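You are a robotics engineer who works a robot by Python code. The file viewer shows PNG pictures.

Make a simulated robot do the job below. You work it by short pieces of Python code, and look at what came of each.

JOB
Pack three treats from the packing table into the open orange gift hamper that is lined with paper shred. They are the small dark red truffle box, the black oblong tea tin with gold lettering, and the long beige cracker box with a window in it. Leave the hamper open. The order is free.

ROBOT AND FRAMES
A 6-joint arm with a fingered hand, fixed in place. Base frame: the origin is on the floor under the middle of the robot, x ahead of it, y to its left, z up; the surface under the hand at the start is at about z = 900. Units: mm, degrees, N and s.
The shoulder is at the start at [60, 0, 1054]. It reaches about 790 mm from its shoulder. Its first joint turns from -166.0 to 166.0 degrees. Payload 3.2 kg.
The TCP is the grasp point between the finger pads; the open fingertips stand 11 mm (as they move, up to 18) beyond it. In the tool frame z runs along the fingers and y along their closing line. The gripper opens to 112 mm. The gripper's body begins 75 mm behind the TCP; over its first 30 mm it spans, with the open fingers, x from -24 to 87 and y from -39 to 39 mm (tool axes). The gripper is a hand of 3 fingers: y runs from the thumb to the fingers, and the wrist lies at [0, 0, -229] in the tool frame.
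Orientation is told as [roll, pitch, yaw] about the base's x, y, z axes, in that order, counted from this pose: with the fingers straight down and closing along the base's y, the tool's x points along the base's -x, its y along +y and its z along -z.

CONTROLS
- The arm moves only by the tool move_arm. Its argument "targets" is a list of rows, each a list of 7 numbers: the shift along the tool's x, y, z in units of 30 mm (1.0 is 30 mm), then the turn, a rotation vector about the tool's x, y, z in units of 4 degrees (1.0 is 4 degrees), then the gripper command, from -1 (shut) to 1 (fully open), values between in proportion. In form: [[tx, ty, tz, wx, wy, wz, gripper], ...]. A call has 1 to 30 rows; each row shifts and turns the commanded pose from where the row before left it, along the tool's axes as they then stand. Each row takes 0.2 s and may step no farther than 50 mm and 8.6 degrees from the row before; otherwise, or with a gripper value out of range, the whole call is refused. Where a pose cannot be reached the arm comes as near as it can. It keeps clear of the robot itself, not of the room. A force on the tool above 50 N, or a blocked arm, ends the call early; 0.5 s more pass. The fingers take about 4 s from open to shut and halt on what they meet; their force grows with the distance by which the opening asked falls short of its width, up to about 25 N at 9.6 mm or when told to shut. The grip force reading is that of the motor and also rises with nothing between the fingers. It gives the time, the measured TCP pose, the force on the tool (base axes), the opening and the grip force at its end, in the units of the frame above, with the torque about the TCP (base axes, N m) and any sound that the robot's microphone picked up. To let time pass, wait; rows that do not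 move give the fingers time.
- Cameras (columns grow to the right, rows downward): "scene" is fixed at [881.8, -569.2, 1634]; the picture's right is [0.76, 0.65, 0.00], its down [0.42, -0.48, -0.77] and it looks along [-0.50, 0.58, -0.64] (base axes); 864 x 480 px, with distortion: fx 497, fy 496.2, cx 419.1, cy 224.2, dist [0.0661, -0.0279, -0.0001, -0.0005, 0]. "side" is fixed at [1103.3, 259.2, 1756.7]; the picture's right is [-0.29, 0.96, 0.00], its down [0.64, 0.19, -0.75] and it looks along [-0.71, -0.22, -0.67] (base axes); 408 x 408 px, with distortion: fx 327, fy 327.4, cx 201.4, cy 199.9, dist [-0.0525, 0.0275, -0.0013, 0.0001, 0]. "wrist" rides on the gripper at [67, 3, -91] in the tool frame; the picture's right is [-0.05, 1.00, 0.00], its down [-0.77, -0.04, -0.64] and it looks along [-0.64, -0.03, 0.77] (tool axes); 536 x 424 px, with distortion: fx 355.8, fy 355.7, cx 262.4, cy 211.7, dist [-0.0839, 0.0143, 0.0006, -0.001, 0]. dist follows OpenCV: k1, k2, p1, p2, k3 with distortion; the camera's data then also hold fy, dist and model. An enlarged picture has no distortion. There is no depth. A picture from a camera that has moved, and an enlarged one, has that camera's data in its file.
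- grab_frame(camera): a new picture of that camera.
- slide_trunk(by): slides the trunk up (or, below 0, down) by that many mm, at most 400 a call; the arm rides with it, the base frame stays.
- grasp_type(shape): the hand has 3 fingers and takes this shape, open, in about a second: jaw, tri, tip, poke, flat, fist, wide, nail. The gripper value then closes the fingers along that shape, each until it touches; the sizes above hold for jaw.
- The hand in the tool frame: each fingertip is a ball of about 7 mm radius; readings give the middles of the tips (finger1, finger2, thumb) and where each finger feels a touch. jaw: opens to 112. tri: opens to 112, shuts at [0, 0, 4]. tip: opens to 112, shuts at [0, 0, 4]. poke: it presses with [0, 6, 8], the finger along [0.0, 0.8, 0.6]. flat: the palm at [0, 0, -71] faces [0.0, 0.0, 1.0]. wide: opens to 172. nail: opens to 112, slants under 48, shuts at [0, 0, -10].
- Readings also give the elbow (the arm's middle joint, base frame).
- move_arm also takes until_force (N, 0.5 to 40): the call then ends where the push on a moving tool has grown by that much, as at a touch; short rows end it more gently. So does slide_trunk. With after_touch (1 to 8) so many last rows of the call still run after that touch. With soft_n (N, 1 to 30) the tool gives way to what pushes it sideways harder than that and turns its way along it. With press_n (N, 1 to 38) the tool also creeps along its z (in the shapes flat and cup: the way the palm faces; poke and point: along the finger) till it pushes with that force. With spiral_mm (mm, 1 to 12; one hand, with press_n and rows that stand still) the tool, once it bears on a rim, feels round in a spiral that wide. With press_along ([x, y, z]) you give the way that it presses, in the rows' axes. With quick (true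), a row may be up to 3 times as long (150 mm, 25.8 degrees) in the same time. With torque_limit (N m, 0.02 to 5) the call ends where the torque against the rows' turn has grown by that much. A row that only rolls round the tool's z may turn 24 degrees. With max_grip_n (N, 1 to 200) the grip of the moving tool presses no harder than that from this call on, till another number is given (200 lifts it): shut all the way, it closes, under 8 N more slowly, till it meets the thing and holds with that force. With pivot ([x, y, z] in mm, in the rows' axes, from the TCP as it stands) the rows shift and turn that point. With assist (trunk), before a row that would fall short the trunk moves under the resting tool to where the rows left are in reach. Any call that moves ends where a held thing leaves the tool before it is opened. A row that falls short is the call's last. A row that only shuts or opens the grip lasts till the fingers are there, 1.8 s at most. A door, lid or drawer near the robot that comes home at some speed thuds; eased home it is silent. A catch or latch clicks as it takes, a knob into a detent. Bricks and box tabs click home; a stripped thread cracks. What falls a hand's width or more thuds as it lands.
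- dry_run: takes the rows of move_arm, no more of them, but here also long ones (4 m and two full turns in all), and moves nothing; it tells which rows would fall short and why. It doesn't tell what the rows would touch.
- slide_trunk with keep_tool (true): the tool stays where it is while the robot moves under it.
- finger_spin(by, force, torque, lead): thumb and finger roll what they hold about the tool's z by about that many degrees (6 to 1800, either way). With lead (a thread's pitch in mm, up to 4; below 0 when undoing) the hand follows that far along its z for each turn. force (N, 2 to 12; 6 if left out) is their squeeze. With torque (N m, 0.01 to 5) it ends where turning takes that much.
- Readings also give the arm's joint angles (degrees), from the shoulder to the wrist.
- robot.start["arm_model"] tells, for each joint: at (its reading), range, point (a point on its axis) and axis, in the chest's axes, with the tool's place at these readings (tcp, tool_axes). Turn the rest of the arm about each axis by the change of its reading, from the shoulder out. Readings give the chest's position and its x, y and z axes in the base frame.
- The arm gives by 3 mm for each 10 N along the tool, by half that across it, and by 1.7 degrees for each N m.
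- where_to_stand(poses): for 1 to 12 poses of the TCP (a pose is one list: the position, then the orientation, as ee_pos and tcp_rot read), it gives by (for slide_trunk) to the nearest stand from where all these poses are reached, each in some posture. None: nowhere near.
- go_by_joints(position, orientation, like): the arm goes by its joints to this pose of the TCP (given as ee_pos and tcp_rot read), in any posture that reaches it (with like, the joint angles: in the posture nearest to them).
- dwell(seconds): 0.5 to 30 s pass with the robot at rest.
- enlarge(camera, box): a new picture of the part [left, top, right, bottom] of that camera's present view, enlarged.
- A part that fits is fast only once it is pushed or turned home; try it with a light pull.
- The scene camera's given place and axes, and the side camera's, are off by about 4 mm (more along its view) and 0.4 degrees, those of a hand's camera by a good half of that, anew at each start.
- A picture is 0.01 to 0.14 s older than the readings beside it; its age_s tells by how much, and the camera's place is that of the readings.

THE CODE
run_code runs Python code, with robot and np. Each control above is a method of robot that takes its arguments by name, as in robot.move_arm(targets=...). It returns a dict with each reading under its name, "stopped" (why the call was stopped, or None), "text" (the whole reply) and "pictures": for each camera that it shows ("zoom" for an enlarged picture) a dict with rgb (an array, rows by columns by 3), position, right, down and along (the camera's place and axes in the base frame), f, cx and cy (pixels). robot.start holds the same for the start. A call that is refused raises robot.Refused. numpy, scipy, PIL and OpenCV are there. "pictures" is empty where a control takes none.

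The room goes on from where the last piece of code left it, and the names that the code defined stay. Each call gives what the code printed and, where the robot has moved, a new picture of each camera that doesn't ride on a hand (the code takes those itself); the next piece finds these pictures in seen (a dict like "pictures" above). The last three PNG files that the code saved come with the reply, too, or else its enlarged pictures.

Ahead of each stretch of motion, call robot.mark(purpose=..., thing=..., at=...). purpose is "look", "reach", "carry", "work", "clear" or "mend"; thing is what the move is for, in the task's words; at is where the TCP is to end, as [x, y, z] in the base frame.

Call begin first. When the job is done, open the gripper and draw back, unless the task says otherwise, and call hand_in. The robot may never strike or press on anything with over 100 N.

Request:
begin()

```text
The code runs in /workdir/runs/start0.
time_s: 0.0
ee_pos: [276.9, 200.0, 1250.9]
tcp_rot: [0.1, 0.0, -0.1]
wrist_force: [0.7, 0.3, 1.1]
moment: [-0.01, -0.02, 0.0]
opening: 112.3
gripper_force: 0.0
shape: jaw
fingertips: [[10.3, 61.9, 4.7], [-10.0, 61.2, 5.1], [0.2, -63.2, 3.8]]
joint angles: [-42.4, 6.8, 0.0, 59.5, -61.9, 150.2, -109.5]
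elbow: [108.4, 45.1, 1345.7]
trunk travel left (down, up): [-537.0, 53.0]
chest position: [0.7, 0.5, 1052.9]
chest axes: [[1.0, -0.0004, 0.0], [0.0004, 1.0, -0.0001], [0.0, 0.0001, 1.0]]
at 0 s; pictures: scene, side
```

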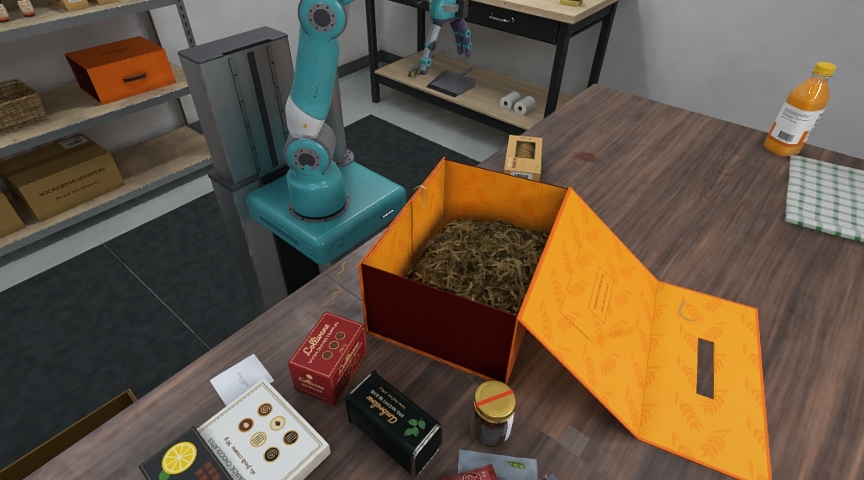

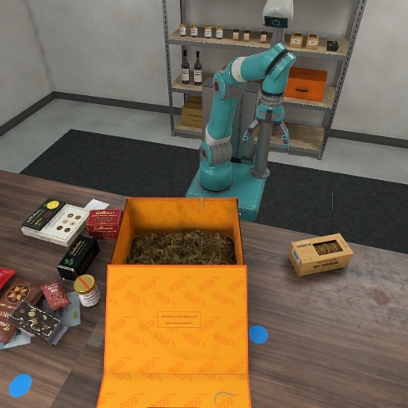

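```python
import numpy as np, cv2
from PIL import Image
print(robot.start.keys())
print(robot.start['arm_model'])
for k,v in robot.start['pictures'].items():
    print(k,{a:b for a,b in v.items() if a!='rgb'})
def save(p,name): Image.fromarray(np.asarray(p['rgb']).astype(np.uint8)).save(name)
Z={}
for n,c,b in [('a','scene',[270,290,480,480]),('b','scene',[340,120,620,400]),('c','side',[275,215,370,290])]:
    r=robot.enlarge(camera=c,box=b); Z[n]=r['pictures']['zoom']; save(Z[n],n+'.png')
    print(n,Z[n]['rgb'].shape,{a:b for a,b in Z[n].items() if a!='rgb'})
```

```text
dict_keys(['stopped', 'text', 'time_s', 'ee_pos', 'tcp_rot', 'wrist_force', 'moment', 'opening', 'gripper_force', 'shape', 'fingertips', 'joint angles', 'elbow', 'trunk travel left (down, up)', 'chest position', 'chest axes', 'pictures', 'arm_model'])
{'at': [-42.4, 6.8, 0.0, 59.46, -61.91, 150.24, -109.5], 'range': [[-164.0, 164.0], [-84.0, 118.0], [0.0, 0.0], [2.0, 147.0], [-164.0, 164.0], [-164.0, 164.0], [-172.0, 172.0]], 'point': [[60.0, -0.1, -152.2], [60.1, -0.1, 0.1], [67.8, 7.0, 88.2], [110.8, 46.2, 289.7], [157.2, 88.6, 354.4], [277.3, 198.2, 425.9], [277.3, 198.4, 355.9]], 'axis': [[0.0, 0.0001, -1.0], [-0.6743, 0.7384, 0.0001], [0.0, 0.0, 0.0], [-0.6743, 0.7384, 0.0001], [0.676, 0.6173, 0.4025], [0.2902, 0.8172, -0.498], [0.0002, 0.0026, -1.0]], 'slides': [False, False, False, False, False, False, False], 'tcp': [277.4, 198.8, 197.2], 'tool_axes': [[-1.0, 0.0013, -0.0002], [0.0013, 1.0, 0.0026], [0.0002, 0.0026, -1.0]]}
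scene {'position': array([ 881.8, -569.2, 1634. ]), 'right': array([0.7577, 0.6526, 0.    ]), 'down': array([ 0.4168, -0.4838, -0.7695]), 'along': array([-0.5022,  0.5831, -0.6386]), 'f': 497.0, 'cx': 419.1, 'cy': 224.2, 'fy': 496.2, 'dist': array([ 0.0661, -0.0279, -0.0001, -0.0005,  0.    ]), 'model': 'radial', 'age_s': 0.089}
wrist {'position': array([ 208.5,  201. , 1341.3]), 'right': array([4.700e-02, 9.989e-01, 9.000e-04]), 'down': array([ 0.7712, -0.0369,  0.6356]), 'along': array([ 0.6349, -0.0292, -0.7721]), 'f': 355.8, 'cx': 262.4, 'cy': 211.7, 'fy': 355.7, 'dist': array([-0.0839,  0.0143,  0.0006, -0.001 ,  0.    ]), 'model': 'radial', 'age_s': 0.111}
side {'position': array([1103.3,  259.2, 1756.7]), 'right': array([-0.2894,  0.9572,  0.    ]), 'down': array([ 0.6377,  0.1928, -0.7457]), 'along': array([-0.7138, -0.2158, -0.6663]), 'f': 327.0, 'cx': 201.4, 'cy': 199.9, 'fy': 327.4, 'dist': array([-0.0525,  0.0275, -0.0013,  0.0001,  0.    ]), 'model': 'radial', 'age_s': 0.086}
a (480, 864, 3) {'position': array([ 881.8, -569.2, 1634. ]), 'right': array([0.7577, 0.6526, 0.    ]), 'down': array([ 0.4168, -0.4838, -0.7695]), 'along': array([-0.5022,  0.5831, -0.6386]), 'f': 1277.0, 'cx': 543.9, 'cy': -168.4, 'age_s': 0.089}
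b (480, 864, 3) {'position': array([ 881.8, -569.2, 1634. ]), 'right': array([0.7577, 0.6526, 0.    ]), 'down': array([ 0.4168, -0.4838, -0.7695]), 'along': array([-0.5022,  0.5831, -0.6386]), 'f': 856.3, 'cx': 328.5, 'cy': 179.0, 'age_s': 0.089}
c (408, 408, 3) {'position': array([1103.3,  259.2, 1756.7]), 'right': array([-0.2894,  0.9572,  0.    ]), 'down': array([ 0.6377,  0.1928, -0.7457]), 'along': array([-0.7138, -0.2158, -0.6663]), 'f': 1368.7, 'cx': -309.1, 'cy': -19.6, 'age_s': 0.086}
at 0 s; pictures: a.png, b.png, c.png
```

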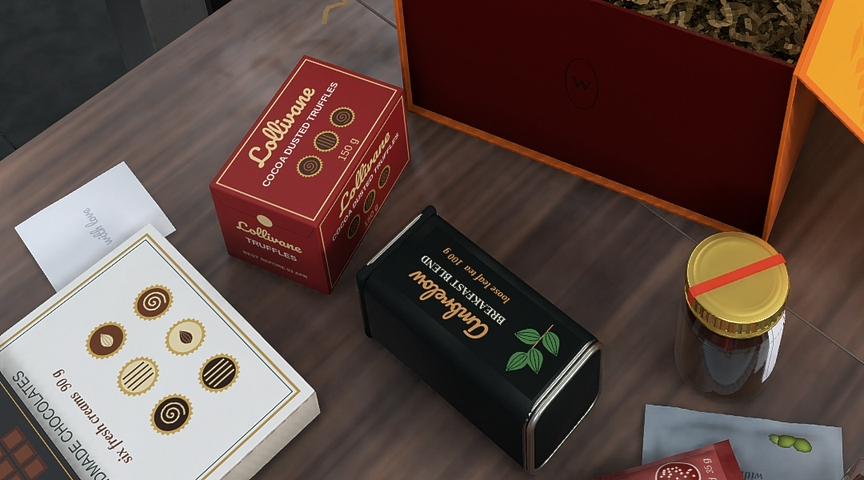

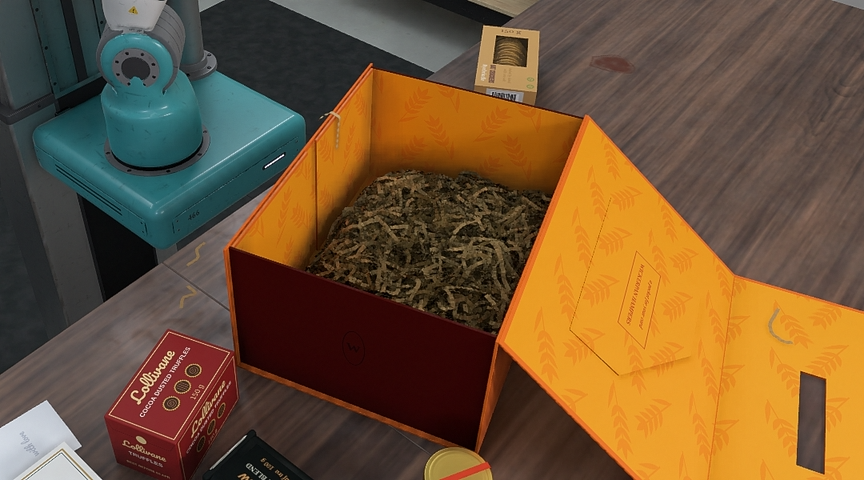

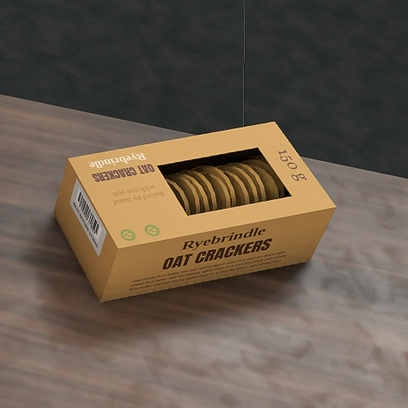

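```python
for n,c,b in [('d','side',[45,195,145,295]),('e','side',[95,180,265,290]),('f','scene',[480,120,570,190])]:
    r=robot.enlarge(camera=c,box=b); Z[n]=r['pictures']['zoom']; 
    im=Image.fromarray(np.asarray(Z[n]['rgb']).astype(np.uint8))
    if c=='side': im=im.resize((816,816),Image.LANCZOS)
    im.save(n+'.png')
    print(n,Z[n]['rgb'].shape,{a:b for a,b in Z[n].items() if a in('f','cx','cy')})
```

```text
d (408, 408, 3) {'f': 1303.7, 'cx': 632.9, 'cy': 21.1}
e (408, 408, 3) {'f': 778.1, 'cx': 255.6, 'cy': 119.4}
f (480, 864, 3) {'f': 3411.8, 'cx': -291.6, 'cy': 713.5}
at 0 s; pictures: d.png, e.png, f.png
```

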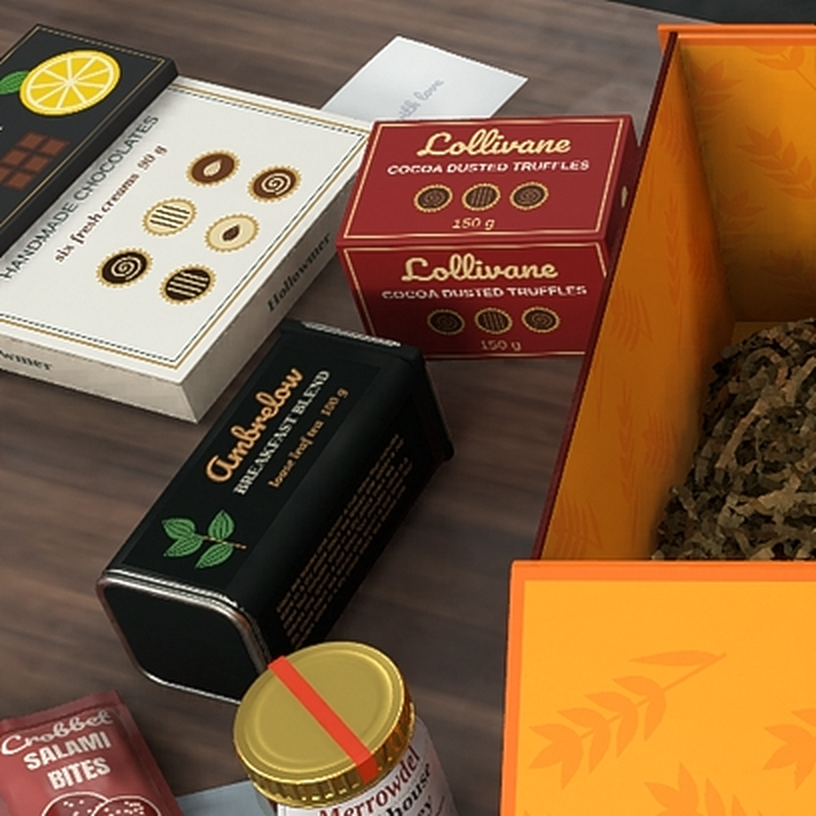

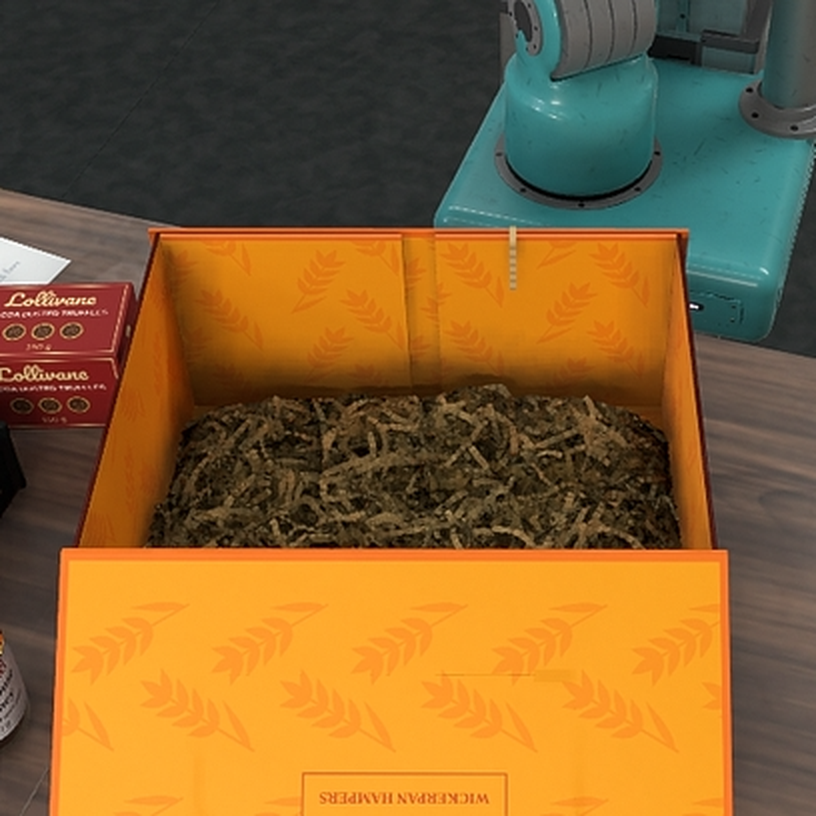

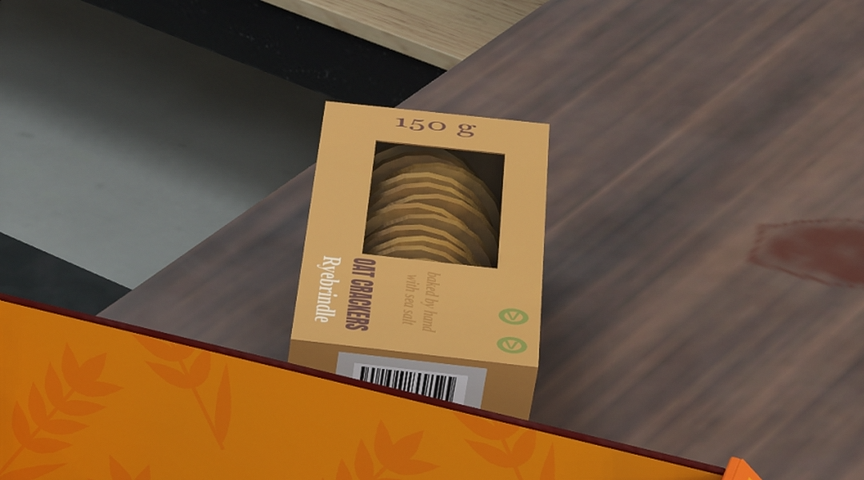

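```python
r=robot.grab_frame(camera='wrist'); Z['w0']=r['pictures']['wrist']
def save2(p,name,s=2):
    im=Image.fromarray(np.asarray(p['rgb']).astype(np.uint8)); im.resize((im.width*s,im.height*s),Image.LANCZOS).save(name)
save2(Z['w0'],'w0.png')
r=robot.enlarge(camera='side',box=[0,180,200,380]); Z['g']=r['pictures']['zoom']; save2(Z['g'],'g.png')
```

```text
at 0 s; pictures: w0.png, g.png
```

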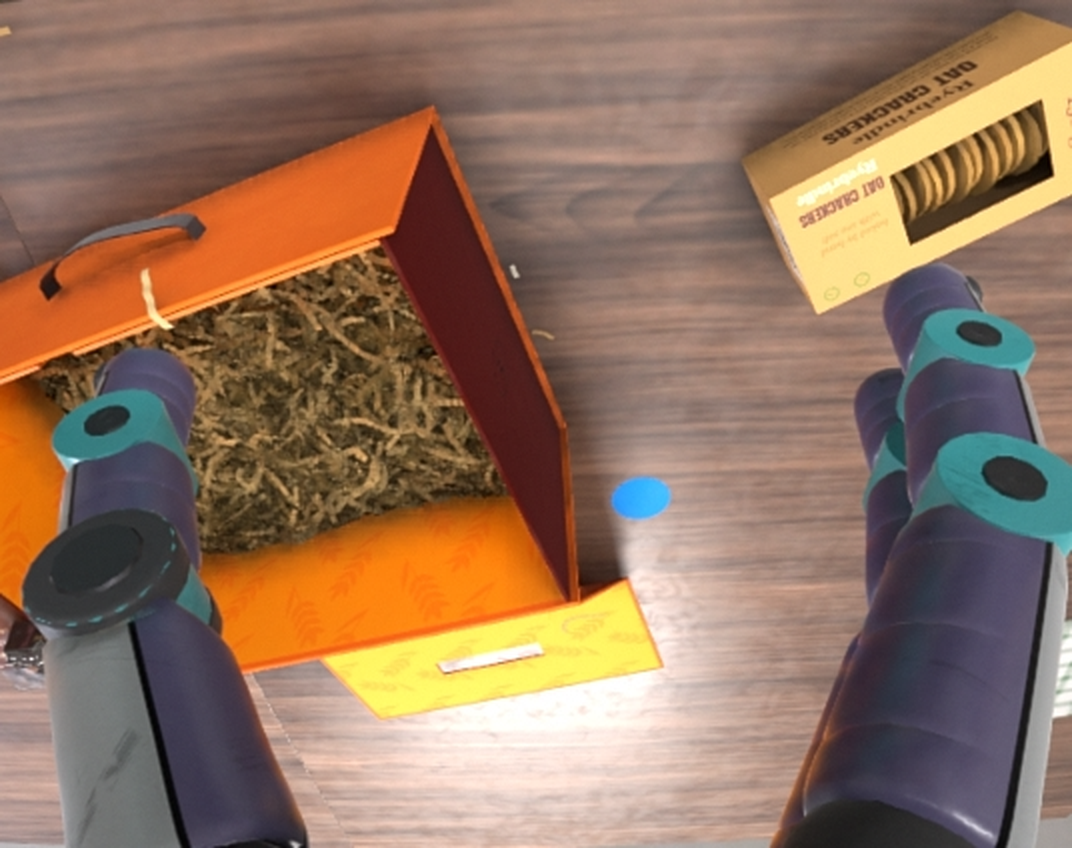

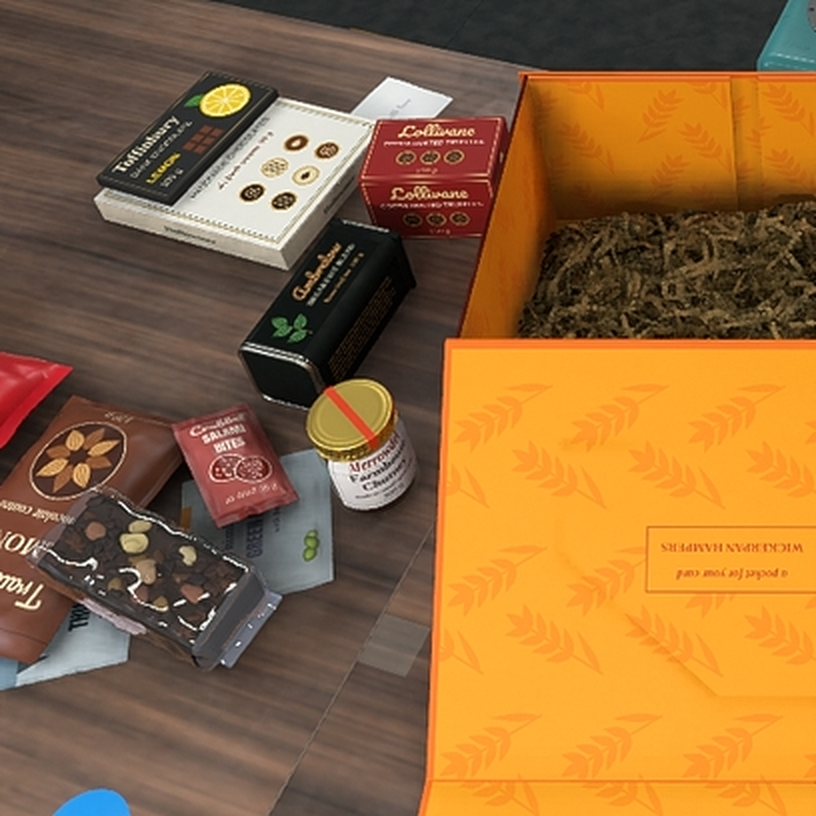

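```python
def ray(p,u,v,s=1):
    if s!=1: u=(u+0.5)/s-0.5; v=(v+0.5)/s-0.5
    K=np.array([[p['f'],0,p['cx']],[0,p.get('fy',p['f']),p['cy']],[0,0,1.]])
    d=np.asarray(p.get('dist',np.zeros(5)),float)
    x,y=cv2.undistortPoints(np.array([[[u,v]]],float),K,d)[0,0]
    r=x*np.asarray(p['right'])+y*np.asarray(p['down'])+np.asarray(p['along'])
    return np.asarray(p['position'],float),r/np.linalg.norm(r)
def tri(*rs):
    A=np.zeros((3,3));b=np.zeros(3)
    for o,d in rs:
        M=np.eye(3)-np.outer(d,d);A+=M;b+=M@o
    X=np.linalg.solve(A,b)
    return X.round(1),[round(float(np.linalg.norm(np.cross(X-o,d))),1) for o,d in rs]
def onz(r,z):
    o,d=r; return (o+d*(z-o[2])/d[2]).round(1)
def proj(p,X,s=1):
    X=np.atleast_2d(np.asarray(X,float))-np.asarray(p['position'])
    c=np.stack([X@np.asarray(p['right']),X@np.asarray(p['down']),X@np.asarray(p['along'])],1)
    K=np.array([[p['f'],0,p['cx']],[0,p.get('fy',p['f']),p['cy']],[0,0,1.]])
    uv=cv2.projectPoints(c,np.zeros(3),np.zeros(3),K,np.asarray(p.get('dist',np.zeros(5)),float))[0][:,0]
    return (uv+0.5)*s-0.5
R=lambda n,u,v: ray(Z[n],u,v,2 if n in 'deg' or n[0]=='w' else 1)
print('hamper rim')
print('near-right',tri(R('b',226,247),R('e',150,229)))
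print('near-left',tri(R('b',371,64),R('e',688,230),R('w0',392,234)))
print('far-left',tri(R('b',587,116),R('e',726,550),R('w0',580,601)))
print('far-right',tri(R('b',499,343),R('e',62,549)))
print('bottom near right',onz(R('b',237,366),900),'far right',onz(R('b',477,452),900),'near-left',onz(R('w0',434,107),900))
print('truffle top')
for a,d in [((306,56),(631,116)),((403,91),(606,239)),((319,226),(336,243)),((210,185),(374,120))]: print(tri(R('a',*a),R('d',*d)))
print('truffle bottom',onz(R('a',330,293),900),onz(R('a',230,254),900),onz(R('a',410,160),900))
print('cracker top')
print(tri(R('f',325,101),R('c',275,121)))
print(tri(R('f',549,124),R('c',336,207)))
print(tri(R('f',538,366),R('c',116,249),R('w0',818,314)))
print(tri(R('f',291,339),R('c',68,158),R('w0',770,199)))
print('cracker bottom',onz(R('c',101,302),900),onz(R('c',312,260),900),onz(R('c',54,211),900),onz(R('w0',743,160),900),onz(R('w0',1020,11),900), tri(R('c',54,211),R('w0',743,160)))
```

```text
hamper rim
near-right (array([ 432. , -194.8, 1073.2]), [0.9, 0.9])
near-left (array([ 330.1,  145.3, 1071.9]), [4.3, 2.9, 4.3])
far-left (array([ 581.5,  220.5, 1069.9]), [5.6, 4.7, 3.5])
far-right (array([ 683.6, -122.8, 1070.8]), [3.5, 3.5])
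bottom near right [ 434.  -198.2  900. ] far right [ 684.2 -119.1  900. ] near-left [324.5 141.6 900. ]
truffle top
(array([ 392.1, -246.5,  972.4]), [1.8, 1.8])
(array([ 460.8, -223.5,  970. ]), [2.1, 2.1])
(array([ 497.2, -328.1,  972.8]), [1.8, 1.8])
(array([ 426.3, -352.6,  972.9]), [1.1, 1.1])
truffle bottom [ 498.6 -329.8  900. ] [ 429.3 -353.3  900. ] [ 465.5 -226.8  900. ]
cracker top
(array([291.2, 483.2, 968.9]), [4.4, 4.4])
(array([366.8, 524.3, 969.2]), [4.4, 4.4])
(array([444.6, 376.1, 962.3]), [6.0, 3.6, 4.3])
(array([368.6, 334.5, 962.3]), [6.4, 3.8, 5.0])
cracker bottom [440.9 377.6 900. ] [355.2 529.1 900. ] [364.3 335.6 900. ] [364.3 330.4 900. ] [279.8 480.8 900. ] (array([364.4, 333.2, 899.1]), [2.5, 2.5])
at 0 s; pictures: none, as the robot has not moved
```

```python
for n,c,b in [('h','side',[230,80,310,160]),('i','scene',[330,360,460,480]),('j','scene',[400,200,560,320])]:
    r=robot.enlarge(camera=c,box=b); Z[n]=r['pictures']['zoom']; 
    save2(Z[n],n+'.png',2 if c=='side' else 1)
```

```text
at 0 s; pictures: h.png, i.png, j.png
```

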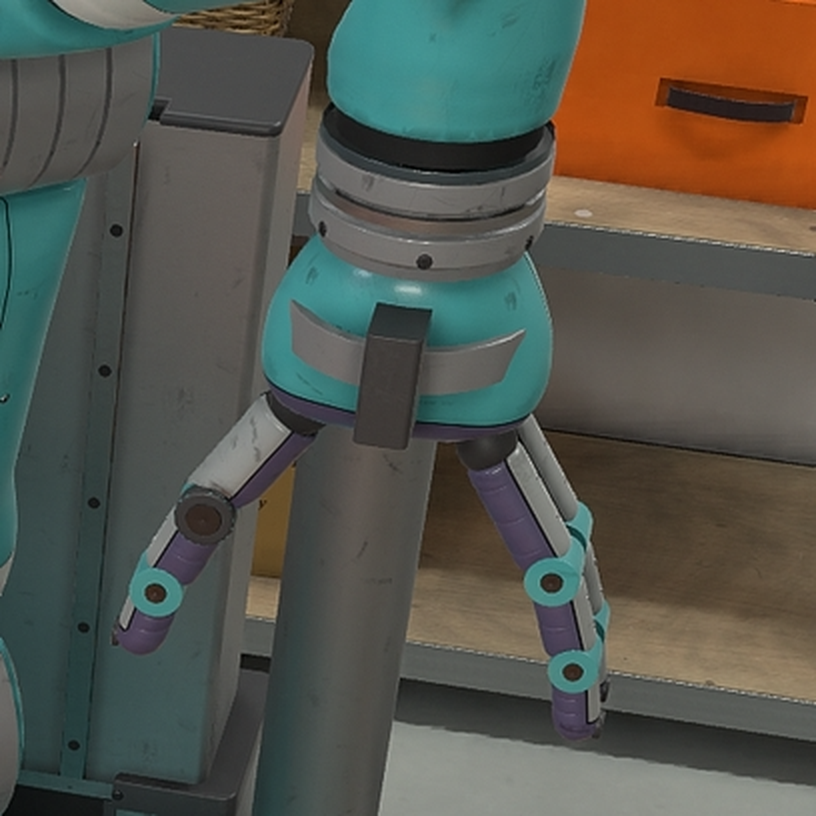

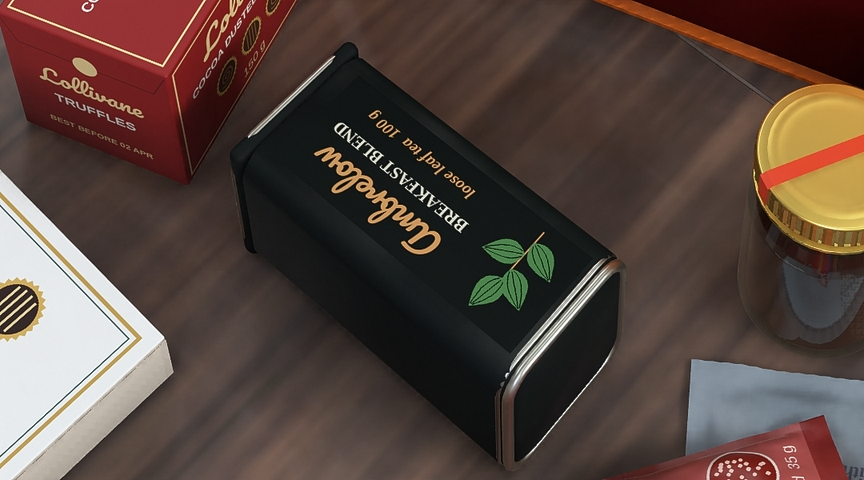

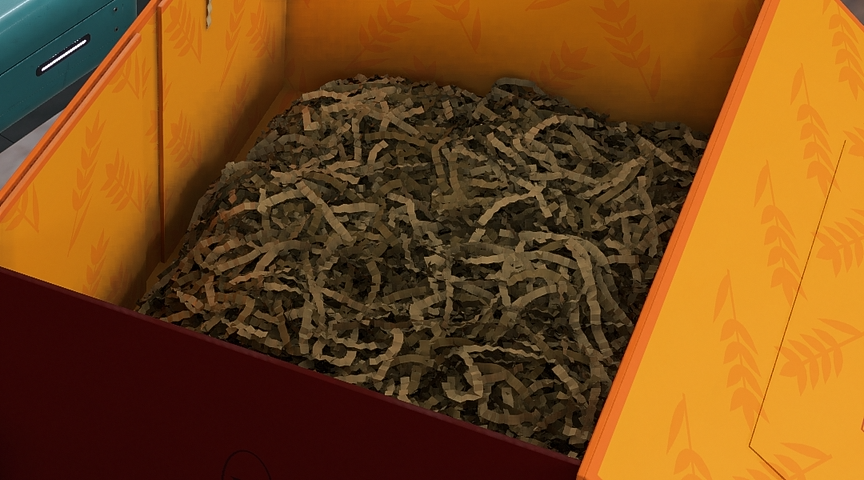

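```python
from scipy.spatial.transform import Rotation as Rot
from scipy.optimize import least_squares
r=robot.enlarge(camera='scene',box=[390,0,500,90]); Z['k']=r['pictures']['zoom']
SC={n:(2 if n in 'degh' or n[0]=='w' else 1) for n in Z}
CAM={n:('wrist' if n[0]=='w' else 'side' if n in 'cdegh' else 'scene') for n in Z}
obs=[[('b',226,247),('e',150,229)],[('b',371,64),('e',688,230),('w0',392,234)],[('b',587,116),('e',726,550),('w0',580,601)],[('b',499,343),('e',62,549)],
[('a',306,56),('d',631,116)],[('a',403,91),('d',606,239)],[('a',319,226),('d',336,243)],[('a',210,185),('d',374,120)],
[('f',325,101),('c',275,121)],[('f',549,124),('c',336,207)],[('f',538,366),('c',116,249),('w0',818,314)],[('f',291,339),('c',68,158),('w0',770,199)],
[('f',375,141),('c',258,147),('w0',1042,100)],[('f',504,154),('c',292,195),('w0',1054,176)],[('f',498,268),('c',188,216),('w0',910,245)],[('f',362,254),('c',157,164),('w0',890,177)],
[('a',124,162),('d',400,37)],[('c',54,211),('w0',743,160)],[('i',544,233),('d',246,546)]]
obs[16]=[('a',124,162),('d',528,79)]
obs.append([('a',15,228),('d',400,37)])
flat={16:900.5,17:900,19:900.5}
def adj(p,c):
    q=dict(p);M=Rot.from_rotvec(np.radians(c[3:])).as_matrix()
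    q['position']=np.asarray(p['position'])+c[:3]
    for k in('right','down','along'): q[k]=M@np.asarray(p[k])
    return q
X0=np.array([tri(*[ray(Z[n],u,v,SC[n]) for n,u,v in o])[0] for o in obs])
tcp=np.array(robot.start['ee_pos']);T0=np.diag([-1,1,-1.])
tips=[tcp+T0@np.array(t) for t in robot.start['fingertips']]
print(proj(Z['h'],tips,2),proj(Z['k'],tips))
def res(x):
    C=dict(zip(['scene','side','wrist'],x[:18].reshape(3,6)));X=x[18:].reshape(-1,3);e=[]
    for k,c in C.items():
        s=0.6 if k=='wrist' else 1
        e+=list(c[:3]/(4*s))+list(c[3:]/(0.3*s))
    for i,o in enumerate(obs):
        for n,u,v in o:
            oo,d=ray(adj(Z[n],C[CAM[n]]),u,v,SC[n]); e+=list(np.cross(X[i]-oo,d)/(1.5 if i<4 else 0.7))
        if i in flat: e.append((X[i,2]-flat[i])/2)
    for t,(u,v) in [(tips[2],(141,630)),(tips[1],(577,717))]:
        oo,d=ray(adj(Z['h'],C['side']),u,v,2); e+=list(np.cross(t-oo,d)/1.5)
    return np.array(e)
s=least_squares(res,np.r_[np.zeros(18),X0.ravel()])
C=dict(zip(['scene','side','wrist'],s.x[:18].reshape(3,6)));print({k:v.round(2) for k,v in C.items()},s.cost)
XX=s.x[18:].reshape(-1,3);print(XX.round(1))
A=lambda n: adj(Z[n],C[CAM[n]])
R=lambda n,u,v: ray(A(n),u,v,SC[n])
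def ortho(p,z,x0,x1,y0,y1,res=1):
    xs=np.arange(x0,x1,res);ys=np.arange(y0,y1,res);G=np.stack(np.meshgrid(xs,ys,indexing='ij'),-1)
    P=np.c_[G.reshape(-1,2),np.full(G.shape[0]*G.shape[1],z)]
    uv=proj(p,P).reshape(len(xs),len(ys),2).astype(np.float32)
    return cv2.remap(np.asarray(p['rgb']).astype(np.uint8),uv[...,0],uv[...,1],cv2.INTER_LINEAR)
for (x,y) in [(470,0),(450,80),(500,100),(480,-50),(430,0),(500,50)]:
    out=[]
    for z in range(905,1010,3):
        g=[cv2.GaussianBlur(ortho(A(n),z,x-25,x+25,y-25,y+25).mean(2),(0,0),1.2).ravel() for n in('j','e')]
        out.append((round(np.corrcoef(*g)[0,1],2),z))
    print((x,y),sorted(out)[-3:])
save(Z['k'],'k.png')
```

```text
[[571.86035931 681.67230606]
 [561.63353464 720.24593064]
 [132.50332232 629.26877896]] [[489.71854817 271.82335065]
 [530.85931745 286.32824208]
 [298.02489512 375.37900279]]
{'scene': array([-2.12,  0.26, -1.96, -0.03,  0.13,  0.39]), 'side': array([ 0.8 , -0.34,  0.01, -0.31, -0.03, -0.  ]), 'wrist': array([ 0.64, -0.32,  0.67,  0.03, -0.08, -0.09])} 8.46748269318727
[[ 429.8 -200.1 1074.2]
 [ 328.1  141.6 1072. ]
 [ 578.4  217.1 1070.5]
 [ 681.  -127.7 1071.6]
 [ 390.5 -252.   974.2]
 [ 459.  -228.8  971.9]
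 [ 496.5 -332.9  976. ]
 [ 425.8 -357.5  976.1]
 [ 282.   481.   963.3]
 [ 357.9  522.5  963.2]
 [ 441.9  371.7  963.4]
 [ 366.2  330.2  963.3]
 [ 313.8  468.1  963.3]
 [ 355.8  491.9  963.1]
 [ 397.   419.1  962.8]
 [ 354.5  394.9  964. ]
 [ 313.8 -360.4  900.7]
 [ 366.1  330.5  899.8]
 [ 637.7 -286.1  967.4]
 [ 303.3 -437.3  900. ]]
(470, 0) [(np.float64(0.38), 950), (np.float64(0.51), 956), (np.float64(0.64), 953)]
(450, 80) [(np.float64(0.31), 947), (np.float64(0.46), 953), (np.float64(0.58), 950)]
(500, 100) [(np.float64(0.35), 956), (np.float64(0.4), 962), (np.float64(0.48), 959)]
(480, -50) [(np.float64(0.29), 953), (np.float64(0.48), 959), (np.float64(0.54), 956)]
(430, 0) [(np.float64(0.53), 953), (np.float64(0.58), 959), (np.float64(0.65), 956)]
(500, 50) [(np.float64(0.33), 950), (np.float64(0.35), 956), (np.float64(0.45), 953)]
at 0 s; pictures: k.png
```

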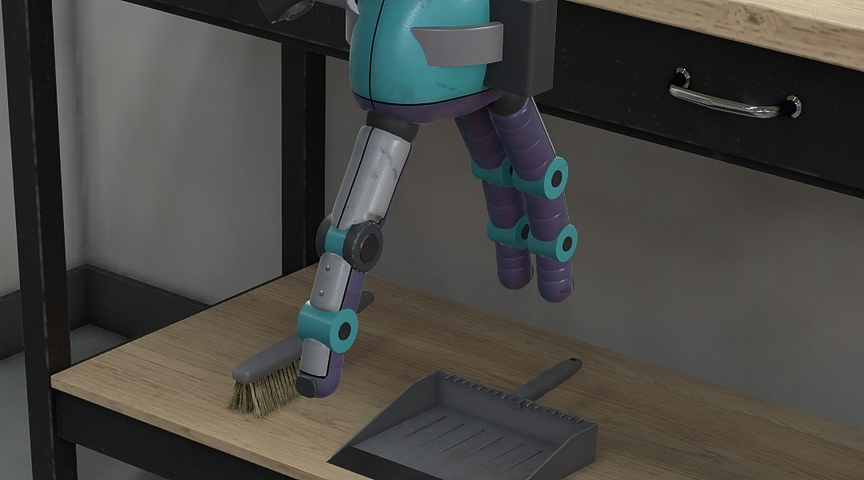

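```python
res0=res
def res(x):
    e=list(res0(x))
    for t,(u,v) in zip(tips,[(514,272),(555,285),(322,378)]):
        oo,d=ray(adj(Z['k'],x[:6]),u,v,1); e+=list(np.cross(t-oo,d)/1.5)
    return np.array(e)
s=least_squares(res,s.x)
C=dict(zip(['scene','side','wrist'],s.x[:18].reshape(3,6)));print({k:v.round(2) for k,v in C.items()},s.cost)
XX=s.x[18:].reshape(-1,3);print(XX.round(1))
def grid(p,z,x0,x1,y0,y1,res=0.4,step=20):
    im=ortho(p,z,x0,x1,y0,y1,res); im=(255*(im/255.)**0.7).astype(np.uint8).copy()
    ov=im.copy()
    for x in range(int(np.ceil(x0/step)*step),int(x1),step):
        i=int(round((x-x0)/res));cv2.line(ov,(0,i),(im.shape[1],i),(0,255,255),1)
    for y in range(int(np.ceil(y0/step)*step),int(y1),step):
        j=int(round((y-y0)/res));cv2.line(ov,(j,0),(j,im.shape[0]),(0,255,255),1)
    im=cv2.addWeighted(im,0.7,ov,0.3,0)
    for x in range(int(np.ceil(x0/step)*step),int(x1),step): cv2.putText(im,str(x),(0,int((x-x0)/res)),0,0.4,(255,255,0),1)
    for y in range(int(np.ceil(y0/step)*step),int(y1),step): cv2.putText(im,str(y),(int((y-y0)/res),12),0,0.35,(255,255,0),1)
    return im
Image.fromarray(np.hstack([grid(A('a'),968,370,740,-420,-150),grid(A('d'),968,370,740,-420,-150)])).save('o1.png')
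print('tin bottom',onz(R('i',252,254),903),onz(R('i',510,471),903),onz(R('d',455,456),905))
print('jar',tri(R('a',737,277),R('d',322,716)))
print('choc corner',tri(R('a',315,391),R('d',181,387)),tri(R('a',151,224),R('d',374,122)),onz(R('a',321,412),900),onz(R('a',315,391),925),onz(R('a',151,224),925),onz(R('d',195,421),900))
```

```text
{'scene': array([-2.07,  0.35, -1.67, -0.05,  0.14,  0.38]), 'side': array([ 0.86, -0.44, -0.07, -0.32, -0.02, -0.01]), 'wrist': array([ 0.67, -0.31,  0.7 ,  0.03, -0.08, -0.09])} 8.703438873571072
[[ 429.7 -200.1 1074.3]
 [ 328.2  141.6 1072.1]
 [ 578.5  217.1 1070.6]
 [ 680.9 -127.6 1071.8]
 [ 390.3 -252.   974.3]
 [ 458.9 -228.8  972. ]
 [ 496.3 -332.9  976.1]
 [ 425.6 -357.5  976.1]
 [ 282.1  481.   963.3]
 [ 357.9  522.5  963.3]
 [ 442.   371.6  963.5]
 [ 366.3  330.2  963.4]
 [ 313.8  468.1  963.3]
 [ 355.8  491.9  963.1]
 [ 397.   419.1  962.8]
 [ 354.5  394.9  964. ]
 [ 313.5 -360.3  900.7]
 [ 366.1  330.5  899.9]
 [ 637.6 -286.1  967.5]
 [ 303.1 -437.3  900. ]]
tin bottom [ 535.9 -338.1  903. ] [ 663.2 -333.8  903. ] [ 535.2 -271.9  905. ]
jar (array([ 704.3, -206. ,  987.5]), [0.8, 0.8])
choc corner (array([ 548. , -387.8,  926.2]), [1.1, 1.1]) (array([ 394. , -386.9,  937.9]), [0.1, 0.1]) [ 546.6 -386.8  900. ] [ 546.3 -387.2  925. ] [ 385.1 -383.6  925. ] [ 546.5 -391.1  900. ]
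at 0 s; pictures: o1.png
```

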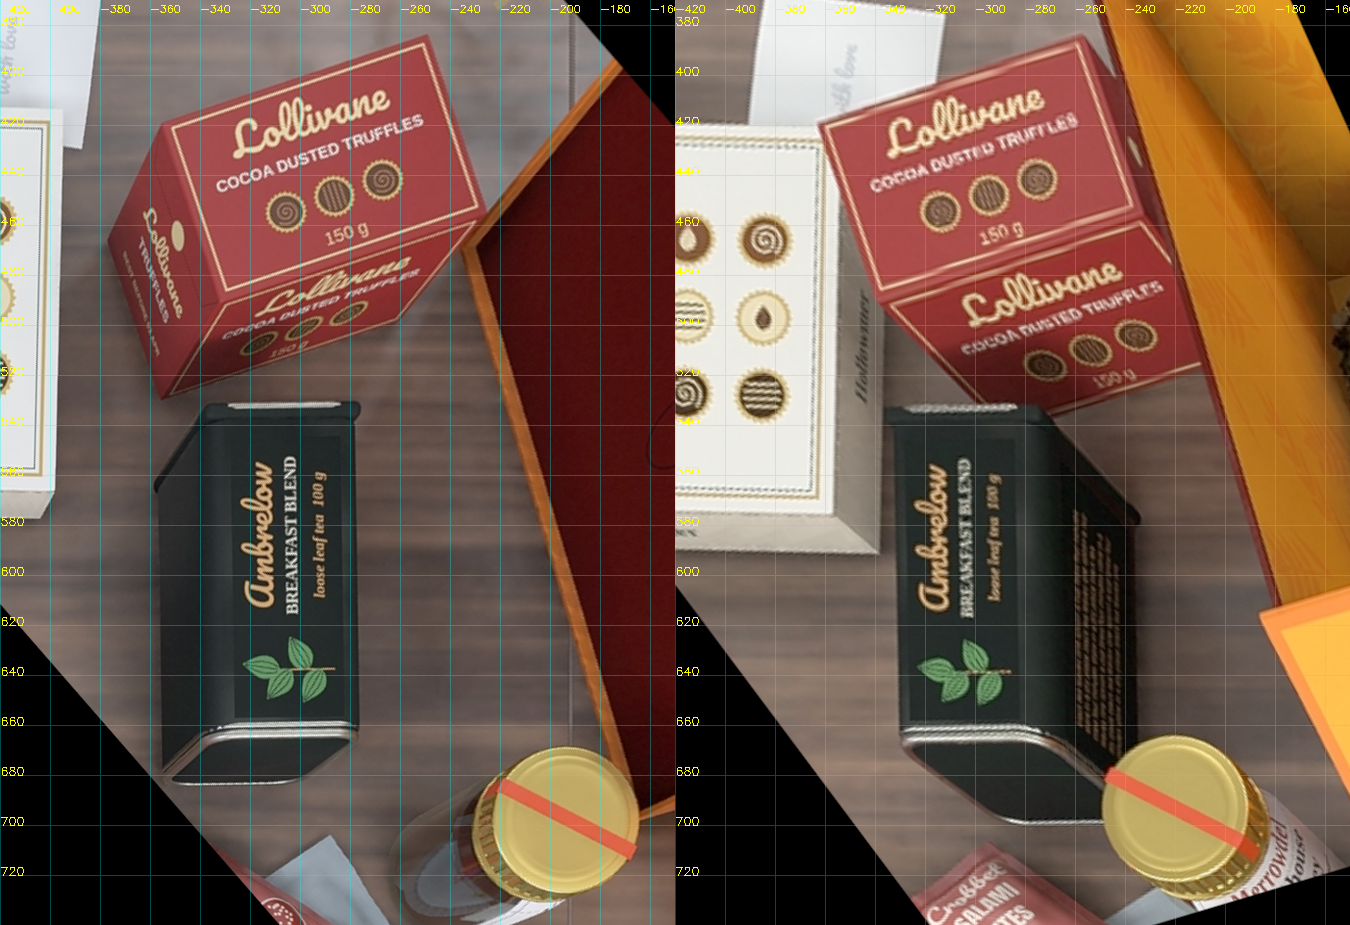

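```python
def Rm(rpy): return Rot.from_euler('xyz',rpy,degrees=True).as_matrix()@T0
HC=np.array([504.3,7.8]);HY=16.5
U=np.array([np.cos(np.radians(HY)),np.sin(np.radians(HY))]);V=np.array([-U[1],U[0]])
H=lambda u,v,z:[*(HC+u*U+v*V).round(1),z]
def rows_from(p0,R0,poses):
    rows=[];p=np.array(p0,float);Rr=R0
    for q,Rq,g in poses:
        q=np.array(q,float)
        rows.append([*(Rr.T@(q-p)/30),*(Rot.from_matrix(Rr.T@Rq).as_rotvec(degrees=True)/4),g]);p=q;Rr=Rq
    return [[float(a) for a in r] for r in rows]
W=[([362,426,1030],-61),([362,426,940],-61),([370,400,1150],-70),(H(0,90,1150),-163.5),(H(0,90,980),-163.5),(H(0,90,1130),-163.5),
([598,-305,1130],-179.5),([598,-305,940],-179.5),([598,-305,1150],-179.5),(H(55,-60,1150),-253.5),(H(55,-60,980),-253.5),(H(55,-60,1130),-253.5),
([443,-293,1130],-251.3),([443,-293,950],-251.3),([443,-293,1160],-251.3),(H(-52,-55,1160),-253.5),(H(-52,-55,990),-253.5),(H(-52,-55,1200),-253.5)]
st=robot.start
r=robot.dry_run(targets=rows_from(st['ee_pos'],Rm(st['tcp_rot']),[(p,Rm([0,0,y]),1) for p,y in W]))
print(r['text'])
am=st['arm_model']
def fk(q):
    Rr=np.eye(3);t=np.zeros(3);pts=[]
    for i in range(7):
        a=np.array(am['axis'][i]);p=np.array(am['point'][i]);pts.append(Rr@p+t)
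        if np.linalg.norm(a)<.5: continue
        M=Rot.from_rotvec(a/np.linalg.norm(a)*np.radians(q[i]-am['at'][i])).as_matrix()
        t=t+Rr@(p-M@p);Rr=Rr@M
    c=np.array(st['chest position'])
    return Rr@np.array(am['tcp'])+t+c,Rr@np.array(am['tool_axes']).T,np.array(pts)+c
q=np.array(am['at']);pp=np.array(st['ee_pos']);yy=0
for p,y in W:
    for f in np.linspace(.2,1,5):
        P=pp+(np.array(p)-pp)*f;Y=Rm([0,0,yy+(y-yy)*f])
        q=least_squares(lambda k:np.r_[fk(k)[0]-P,3*Rot.from_matrix(fk(k)[1].T@Y).as_rotvec(degrees=True),k[2]],q).x
    pp=np.array(p);yy=y
    print(np.round(p),y,q.round(0),fk(q)[2][3].round(0))
```

```text
would fall short: row 3, 4, 7, 8, 9, 10, 11, 12, 13, 15, 16 (row 3: the arm is stretched; short by 96.0 mm and 4.0 degrees; another posture of the arm reaches the last pose; with assist the robot looks for a place from which the rows are in reach)
fingertips at the last pose, as now bent (base frame): [[414.0, -88.0, 1195.0], [408.0, -69.0, 1195.0], [531.0, -43.0, 1196.0]]
[ 362  426 1030] -61 [-55.  60.   0.  19. -45. 127. -19.] [ 218.  223. 1173.]
[362 426 940] -61 [-55.  54.  -0.  50. -27.  91.  -1.] [ 211.  212. 1198.]
[ 370  400 1150] -70 [-52.  49.   0.  14. -56. 142. -23.] [ 212.  195. 1220.]
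[ 479.   94. 1150.] -163.5 [-13.  31.  -0.  47. -46. 128.  40.] [ 237.   40. 1290.]
[479.  94. 980.] -163.5 [-13.  30.  -0.  85. -21.  76.  65.] [ 235.   39. 1291.]
[ 479.   94. 1130.] -163.5 [-13.  29.  -0.  55. -40. 119.  46.] [ 229.   38. 1295.]
[ 598 -305 1130] -179.5 [ 30.  55.   0.  14. -35. 109.  25.] [ 288. -129. 1195.]
[ 598 -305  940] -179.5 [ 30.  72.   0.  14. -31.  99.  29.] [ 315. -144. 1110.]
[ 598 -305 1150] -179.5 [ 30.  53.   0.  14. -35. 110.  25.] [ 284. -127. 1203.]
[ 574.  -34. 1150.] -253.5 [  4.  50.   0.  14. -53. 139. 106.] [ 307.  -16. 1219.]
[574. -34. 980.] -253.5 [  4.  82.  -0. -19. -71. 160.  89.] [ 358.  -20. 1059.]
[ 574.  -34. 1130.] -253.5 [  4.  52.  -0.  14. -53. 139. 107.] [ 313.  -17. 1210.]
[ 443 -293 1130] -251.3 [ 38.  51.  -0.  14. -62. 151.  62.] [ 259. -152. 1214.]
[ 443 -293  950] -251.3 [ 38.  43.  -0.  69. -23.  80. 101.] [ 241. -138. 1245.]
[ 443 -293 1160] -251.3 [ 38.  48.  -0.  14. -63. 151.  61.] [ 252. -147. 1227.]
[ 470.  -60. 1160.] -253.5 [   8.   27.    0.   51. -134.  232.   21.] [ 225.  -24. 1300.]
[470. -60. 990.] -253.5 [   8.   27.   -0.   89. -159.  284.   -4.] [ 223.  -23. 1302.]
[ 470.  -60. 1200.] -253.5 [  8.  36.  -0.  24. -98. 188.  57.] [ 262.  -29. 1271.]
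at 0 s; pictures: scene, side
```

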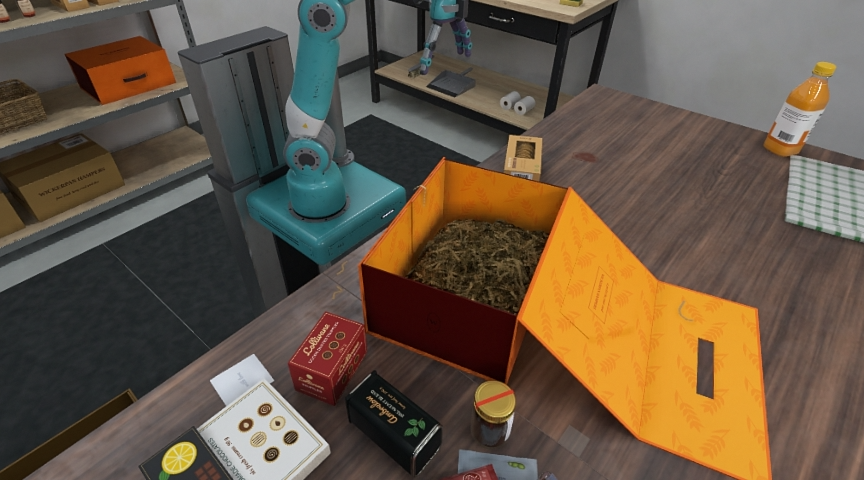

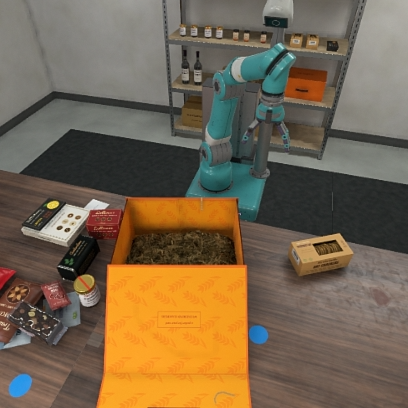

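```python
from scipy.interpolate import PchipInterpolator
print('bracket',[T0@(tri(R('k',*a),R('h',*b))[0]-tcp) for a,b in [((529,96),(353,442)),((552,86),(406,449))]])
def RY(y,t): return Rm([0,0,y])@Rot.from_euler('y',t,degrees=True).as_matrix()
G=lambda mm: float(np.clip(2*mm/112-1,-1,1))
def reach(w): return np.linalg.norm(np.array(w[:3])-229*RY(w[3],w[4])[:,2]-[60,0,1054])
def path(ws,vmax=42,wmax=7.5,ramp=3):
    # ws rows: x,y,z,yaw,tilt,grip ; smooth curve, eased at both ends
    ws=np.array(ws,float)
    cost=lambda d: np.maximum(np.linalg.norm(d[:,:3],axis=1)/vmax,np.linalg.norm(d[:,3:5],axis=1)/wmax)
    t=np.r_[0,np.cumsum(cost(np.diff(ws,axis=0))+1e-6)]
    f=PchipInterpolator(t,ws);tt=np.linspace(0,t[-1],600);S=np.r_[0,np.cumsum(cost(np.diff(f(tt),axis=0)))]
    n=1
    while True:
        i=np.arange(n);v=np.minimum(1,np.minimum(i+1,n-i)/(ramp+0.5))
        if v.sum()>=S[-1]: break
        n+=1
    return f(np.interp(np.cumsum(v)/v.sum()*S[-1],S,tt))
def rows(w0,P): return rows_from(w0[:3],RY(w0[3],w0[4]),[(w[:3],RY(w[3],w[4]),float(np.clip(w[5],-1,1))) for w in P])
cur=[*st['ee_pos'],-0.1,0,1]
WW=[[362,426,1015,-61,12,1],[362,426,940,-61,12,1],[362,424,1000,-63,12,1],[410,290,1140,-105,12,1],[*H(0,90,1130),-163.5,12,1],[*H(0,90,980),-163.5,12,1],[*H(0,90,1110),-163.5,12,1],
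[560,-200,1125,-175,28,1],[590,-305,1020,-179.5,32,1],[598,-305,940,-179.5,32,1],[596,-300,1030,-180,34,1],[570,-255,1135,-188,38,1],[*H(15,-65,1130),-253.5,32,1],[*H(55,-60,1050),-253.5,32,1],[*H(55,-60,980),-253.5,32,1],[*H(10,-80,1120),-253.5,20,1],
[443,-285,1100,-251.3,0,1],[443,-293,950,-251.3,0,1],[430,-280,1140,-251.3,8,1],[*H(-52,-55,1140),-253.5,0,1],[*H(-52,-55,990),-253.5,0,1]]
print([round(reach(w)) for w in WW])
print(robot.dry_run(targets=rows(cur,WW))['text'])
```

```text
bracket [array([-43.3,  -7.1, -87.8]), array([-42.7,   6.5, -87.7])]
[536, 515, 528, 519, 485, 410, 473, 522, 535, 523, 533, 511, 523, 522, 501, 534, 551, 498, 538, 521, 446]
every row is in reach
fingertips at the last pose, as now bent (base frame): [[414.0, -87.0, 985.0], [408.0, -68.0, 985.0], [531.0, -42.0, 986.0]]
at 0 s; pictures: scene, side
```

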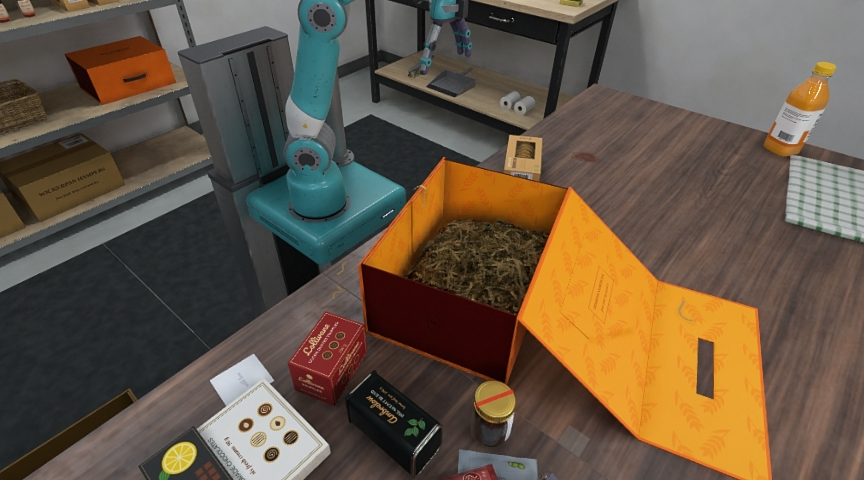

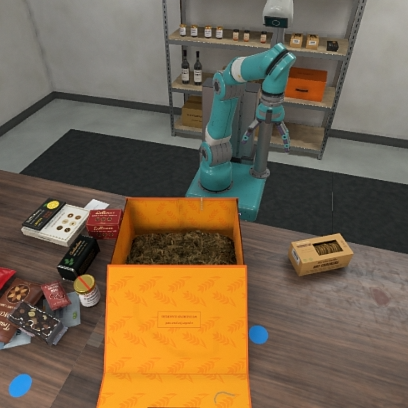

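```python
def show(r):
    print({k:r.get(k) for k in r if k not in('text','pictures','chest axes','elbow','shape')})
def go(ws,vmax=42,wmax=7.5,ramp=3,**kw):
    global cur,last
    P=path([cur]+ws,vmax,wmax,ramp);rw=rows(cur,P)
    d=robot.dry_run(targets=rw)['text']
    print(len(rw),'rows, max reach',round(max(map(reach,P))),d.split('\n')[0])
    assert d.startswith('every row')
    last=robot.move_arm(targets=rw,**kw);show(last);cur=list(P[-1])
    if last['stopped']: cur[:3]=last['ee_pos']
    return last
def wrist(n):
    Z[n]=robot.grab_frame(camera='wrist')['pictures']['wrist'];SC[n]=2;CAM[n]='wrist';save2(Z[n],n+'.png');return Z[n]
def overlay(p,polys,name,s=2):
    im=cv2.resize(np.asarray(p['rgb']).astype(np.uint8),None,fx=s,fy=s,interpolation=cv2.INTER_CUBIC)
    for P in polys:
        P=np.array(P,float);Q=np.vstack([np.linspace(a,b,12) for a,b in zip(P,np.roll(P,-1,0))])
        cv2.polylines(im,[np.clip(proj(p,Q,s),-5000,5000).round().astype(np.int32)],True,(0,255,0),1)
    Image.fromarray(im).save(name)
robot.mark(purpose='reach',thing='cracker box',at=[362,426,940])
go([[345,385,1120,-50,10,1],[364,423,1015,-60.9,12,1]])
overlay(wrist('w1'),[XX[8:12],XX[12:16]],'w1.png')
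```

```text
13 rows, max reach 556 every row is in reach
{'stopped': None, 'time_s': 3.1, 'ee_pos': [363.7, 422.5, 1015.9], 'tcp_rot': [-0.1, 11.9, -60.9], 'wrist_force': [-0.4, 0.4, 0.3], 'moment': [0.01, 0.01, 0.01], 'opening': 112.3, 'gripper_force': 0.1, 'fingertips': [[10.3, 61.9, 4.7], [-10.0, 61.2, 5.1], [0.1, -64.5, 4.0]], 'joint angles': [-49.5, 47.0, 0.0, 48.4, -18.0, 96.8, -10.5], "joints allow a turn about the tool's z of": [180.0, -160.0], 'trunk travel left (down, up)': [-537.0, 53.0], 'chest position': [0.7, 0.5, 1053.0]}
at 3 s; pictures: scene, side, w1.png
```

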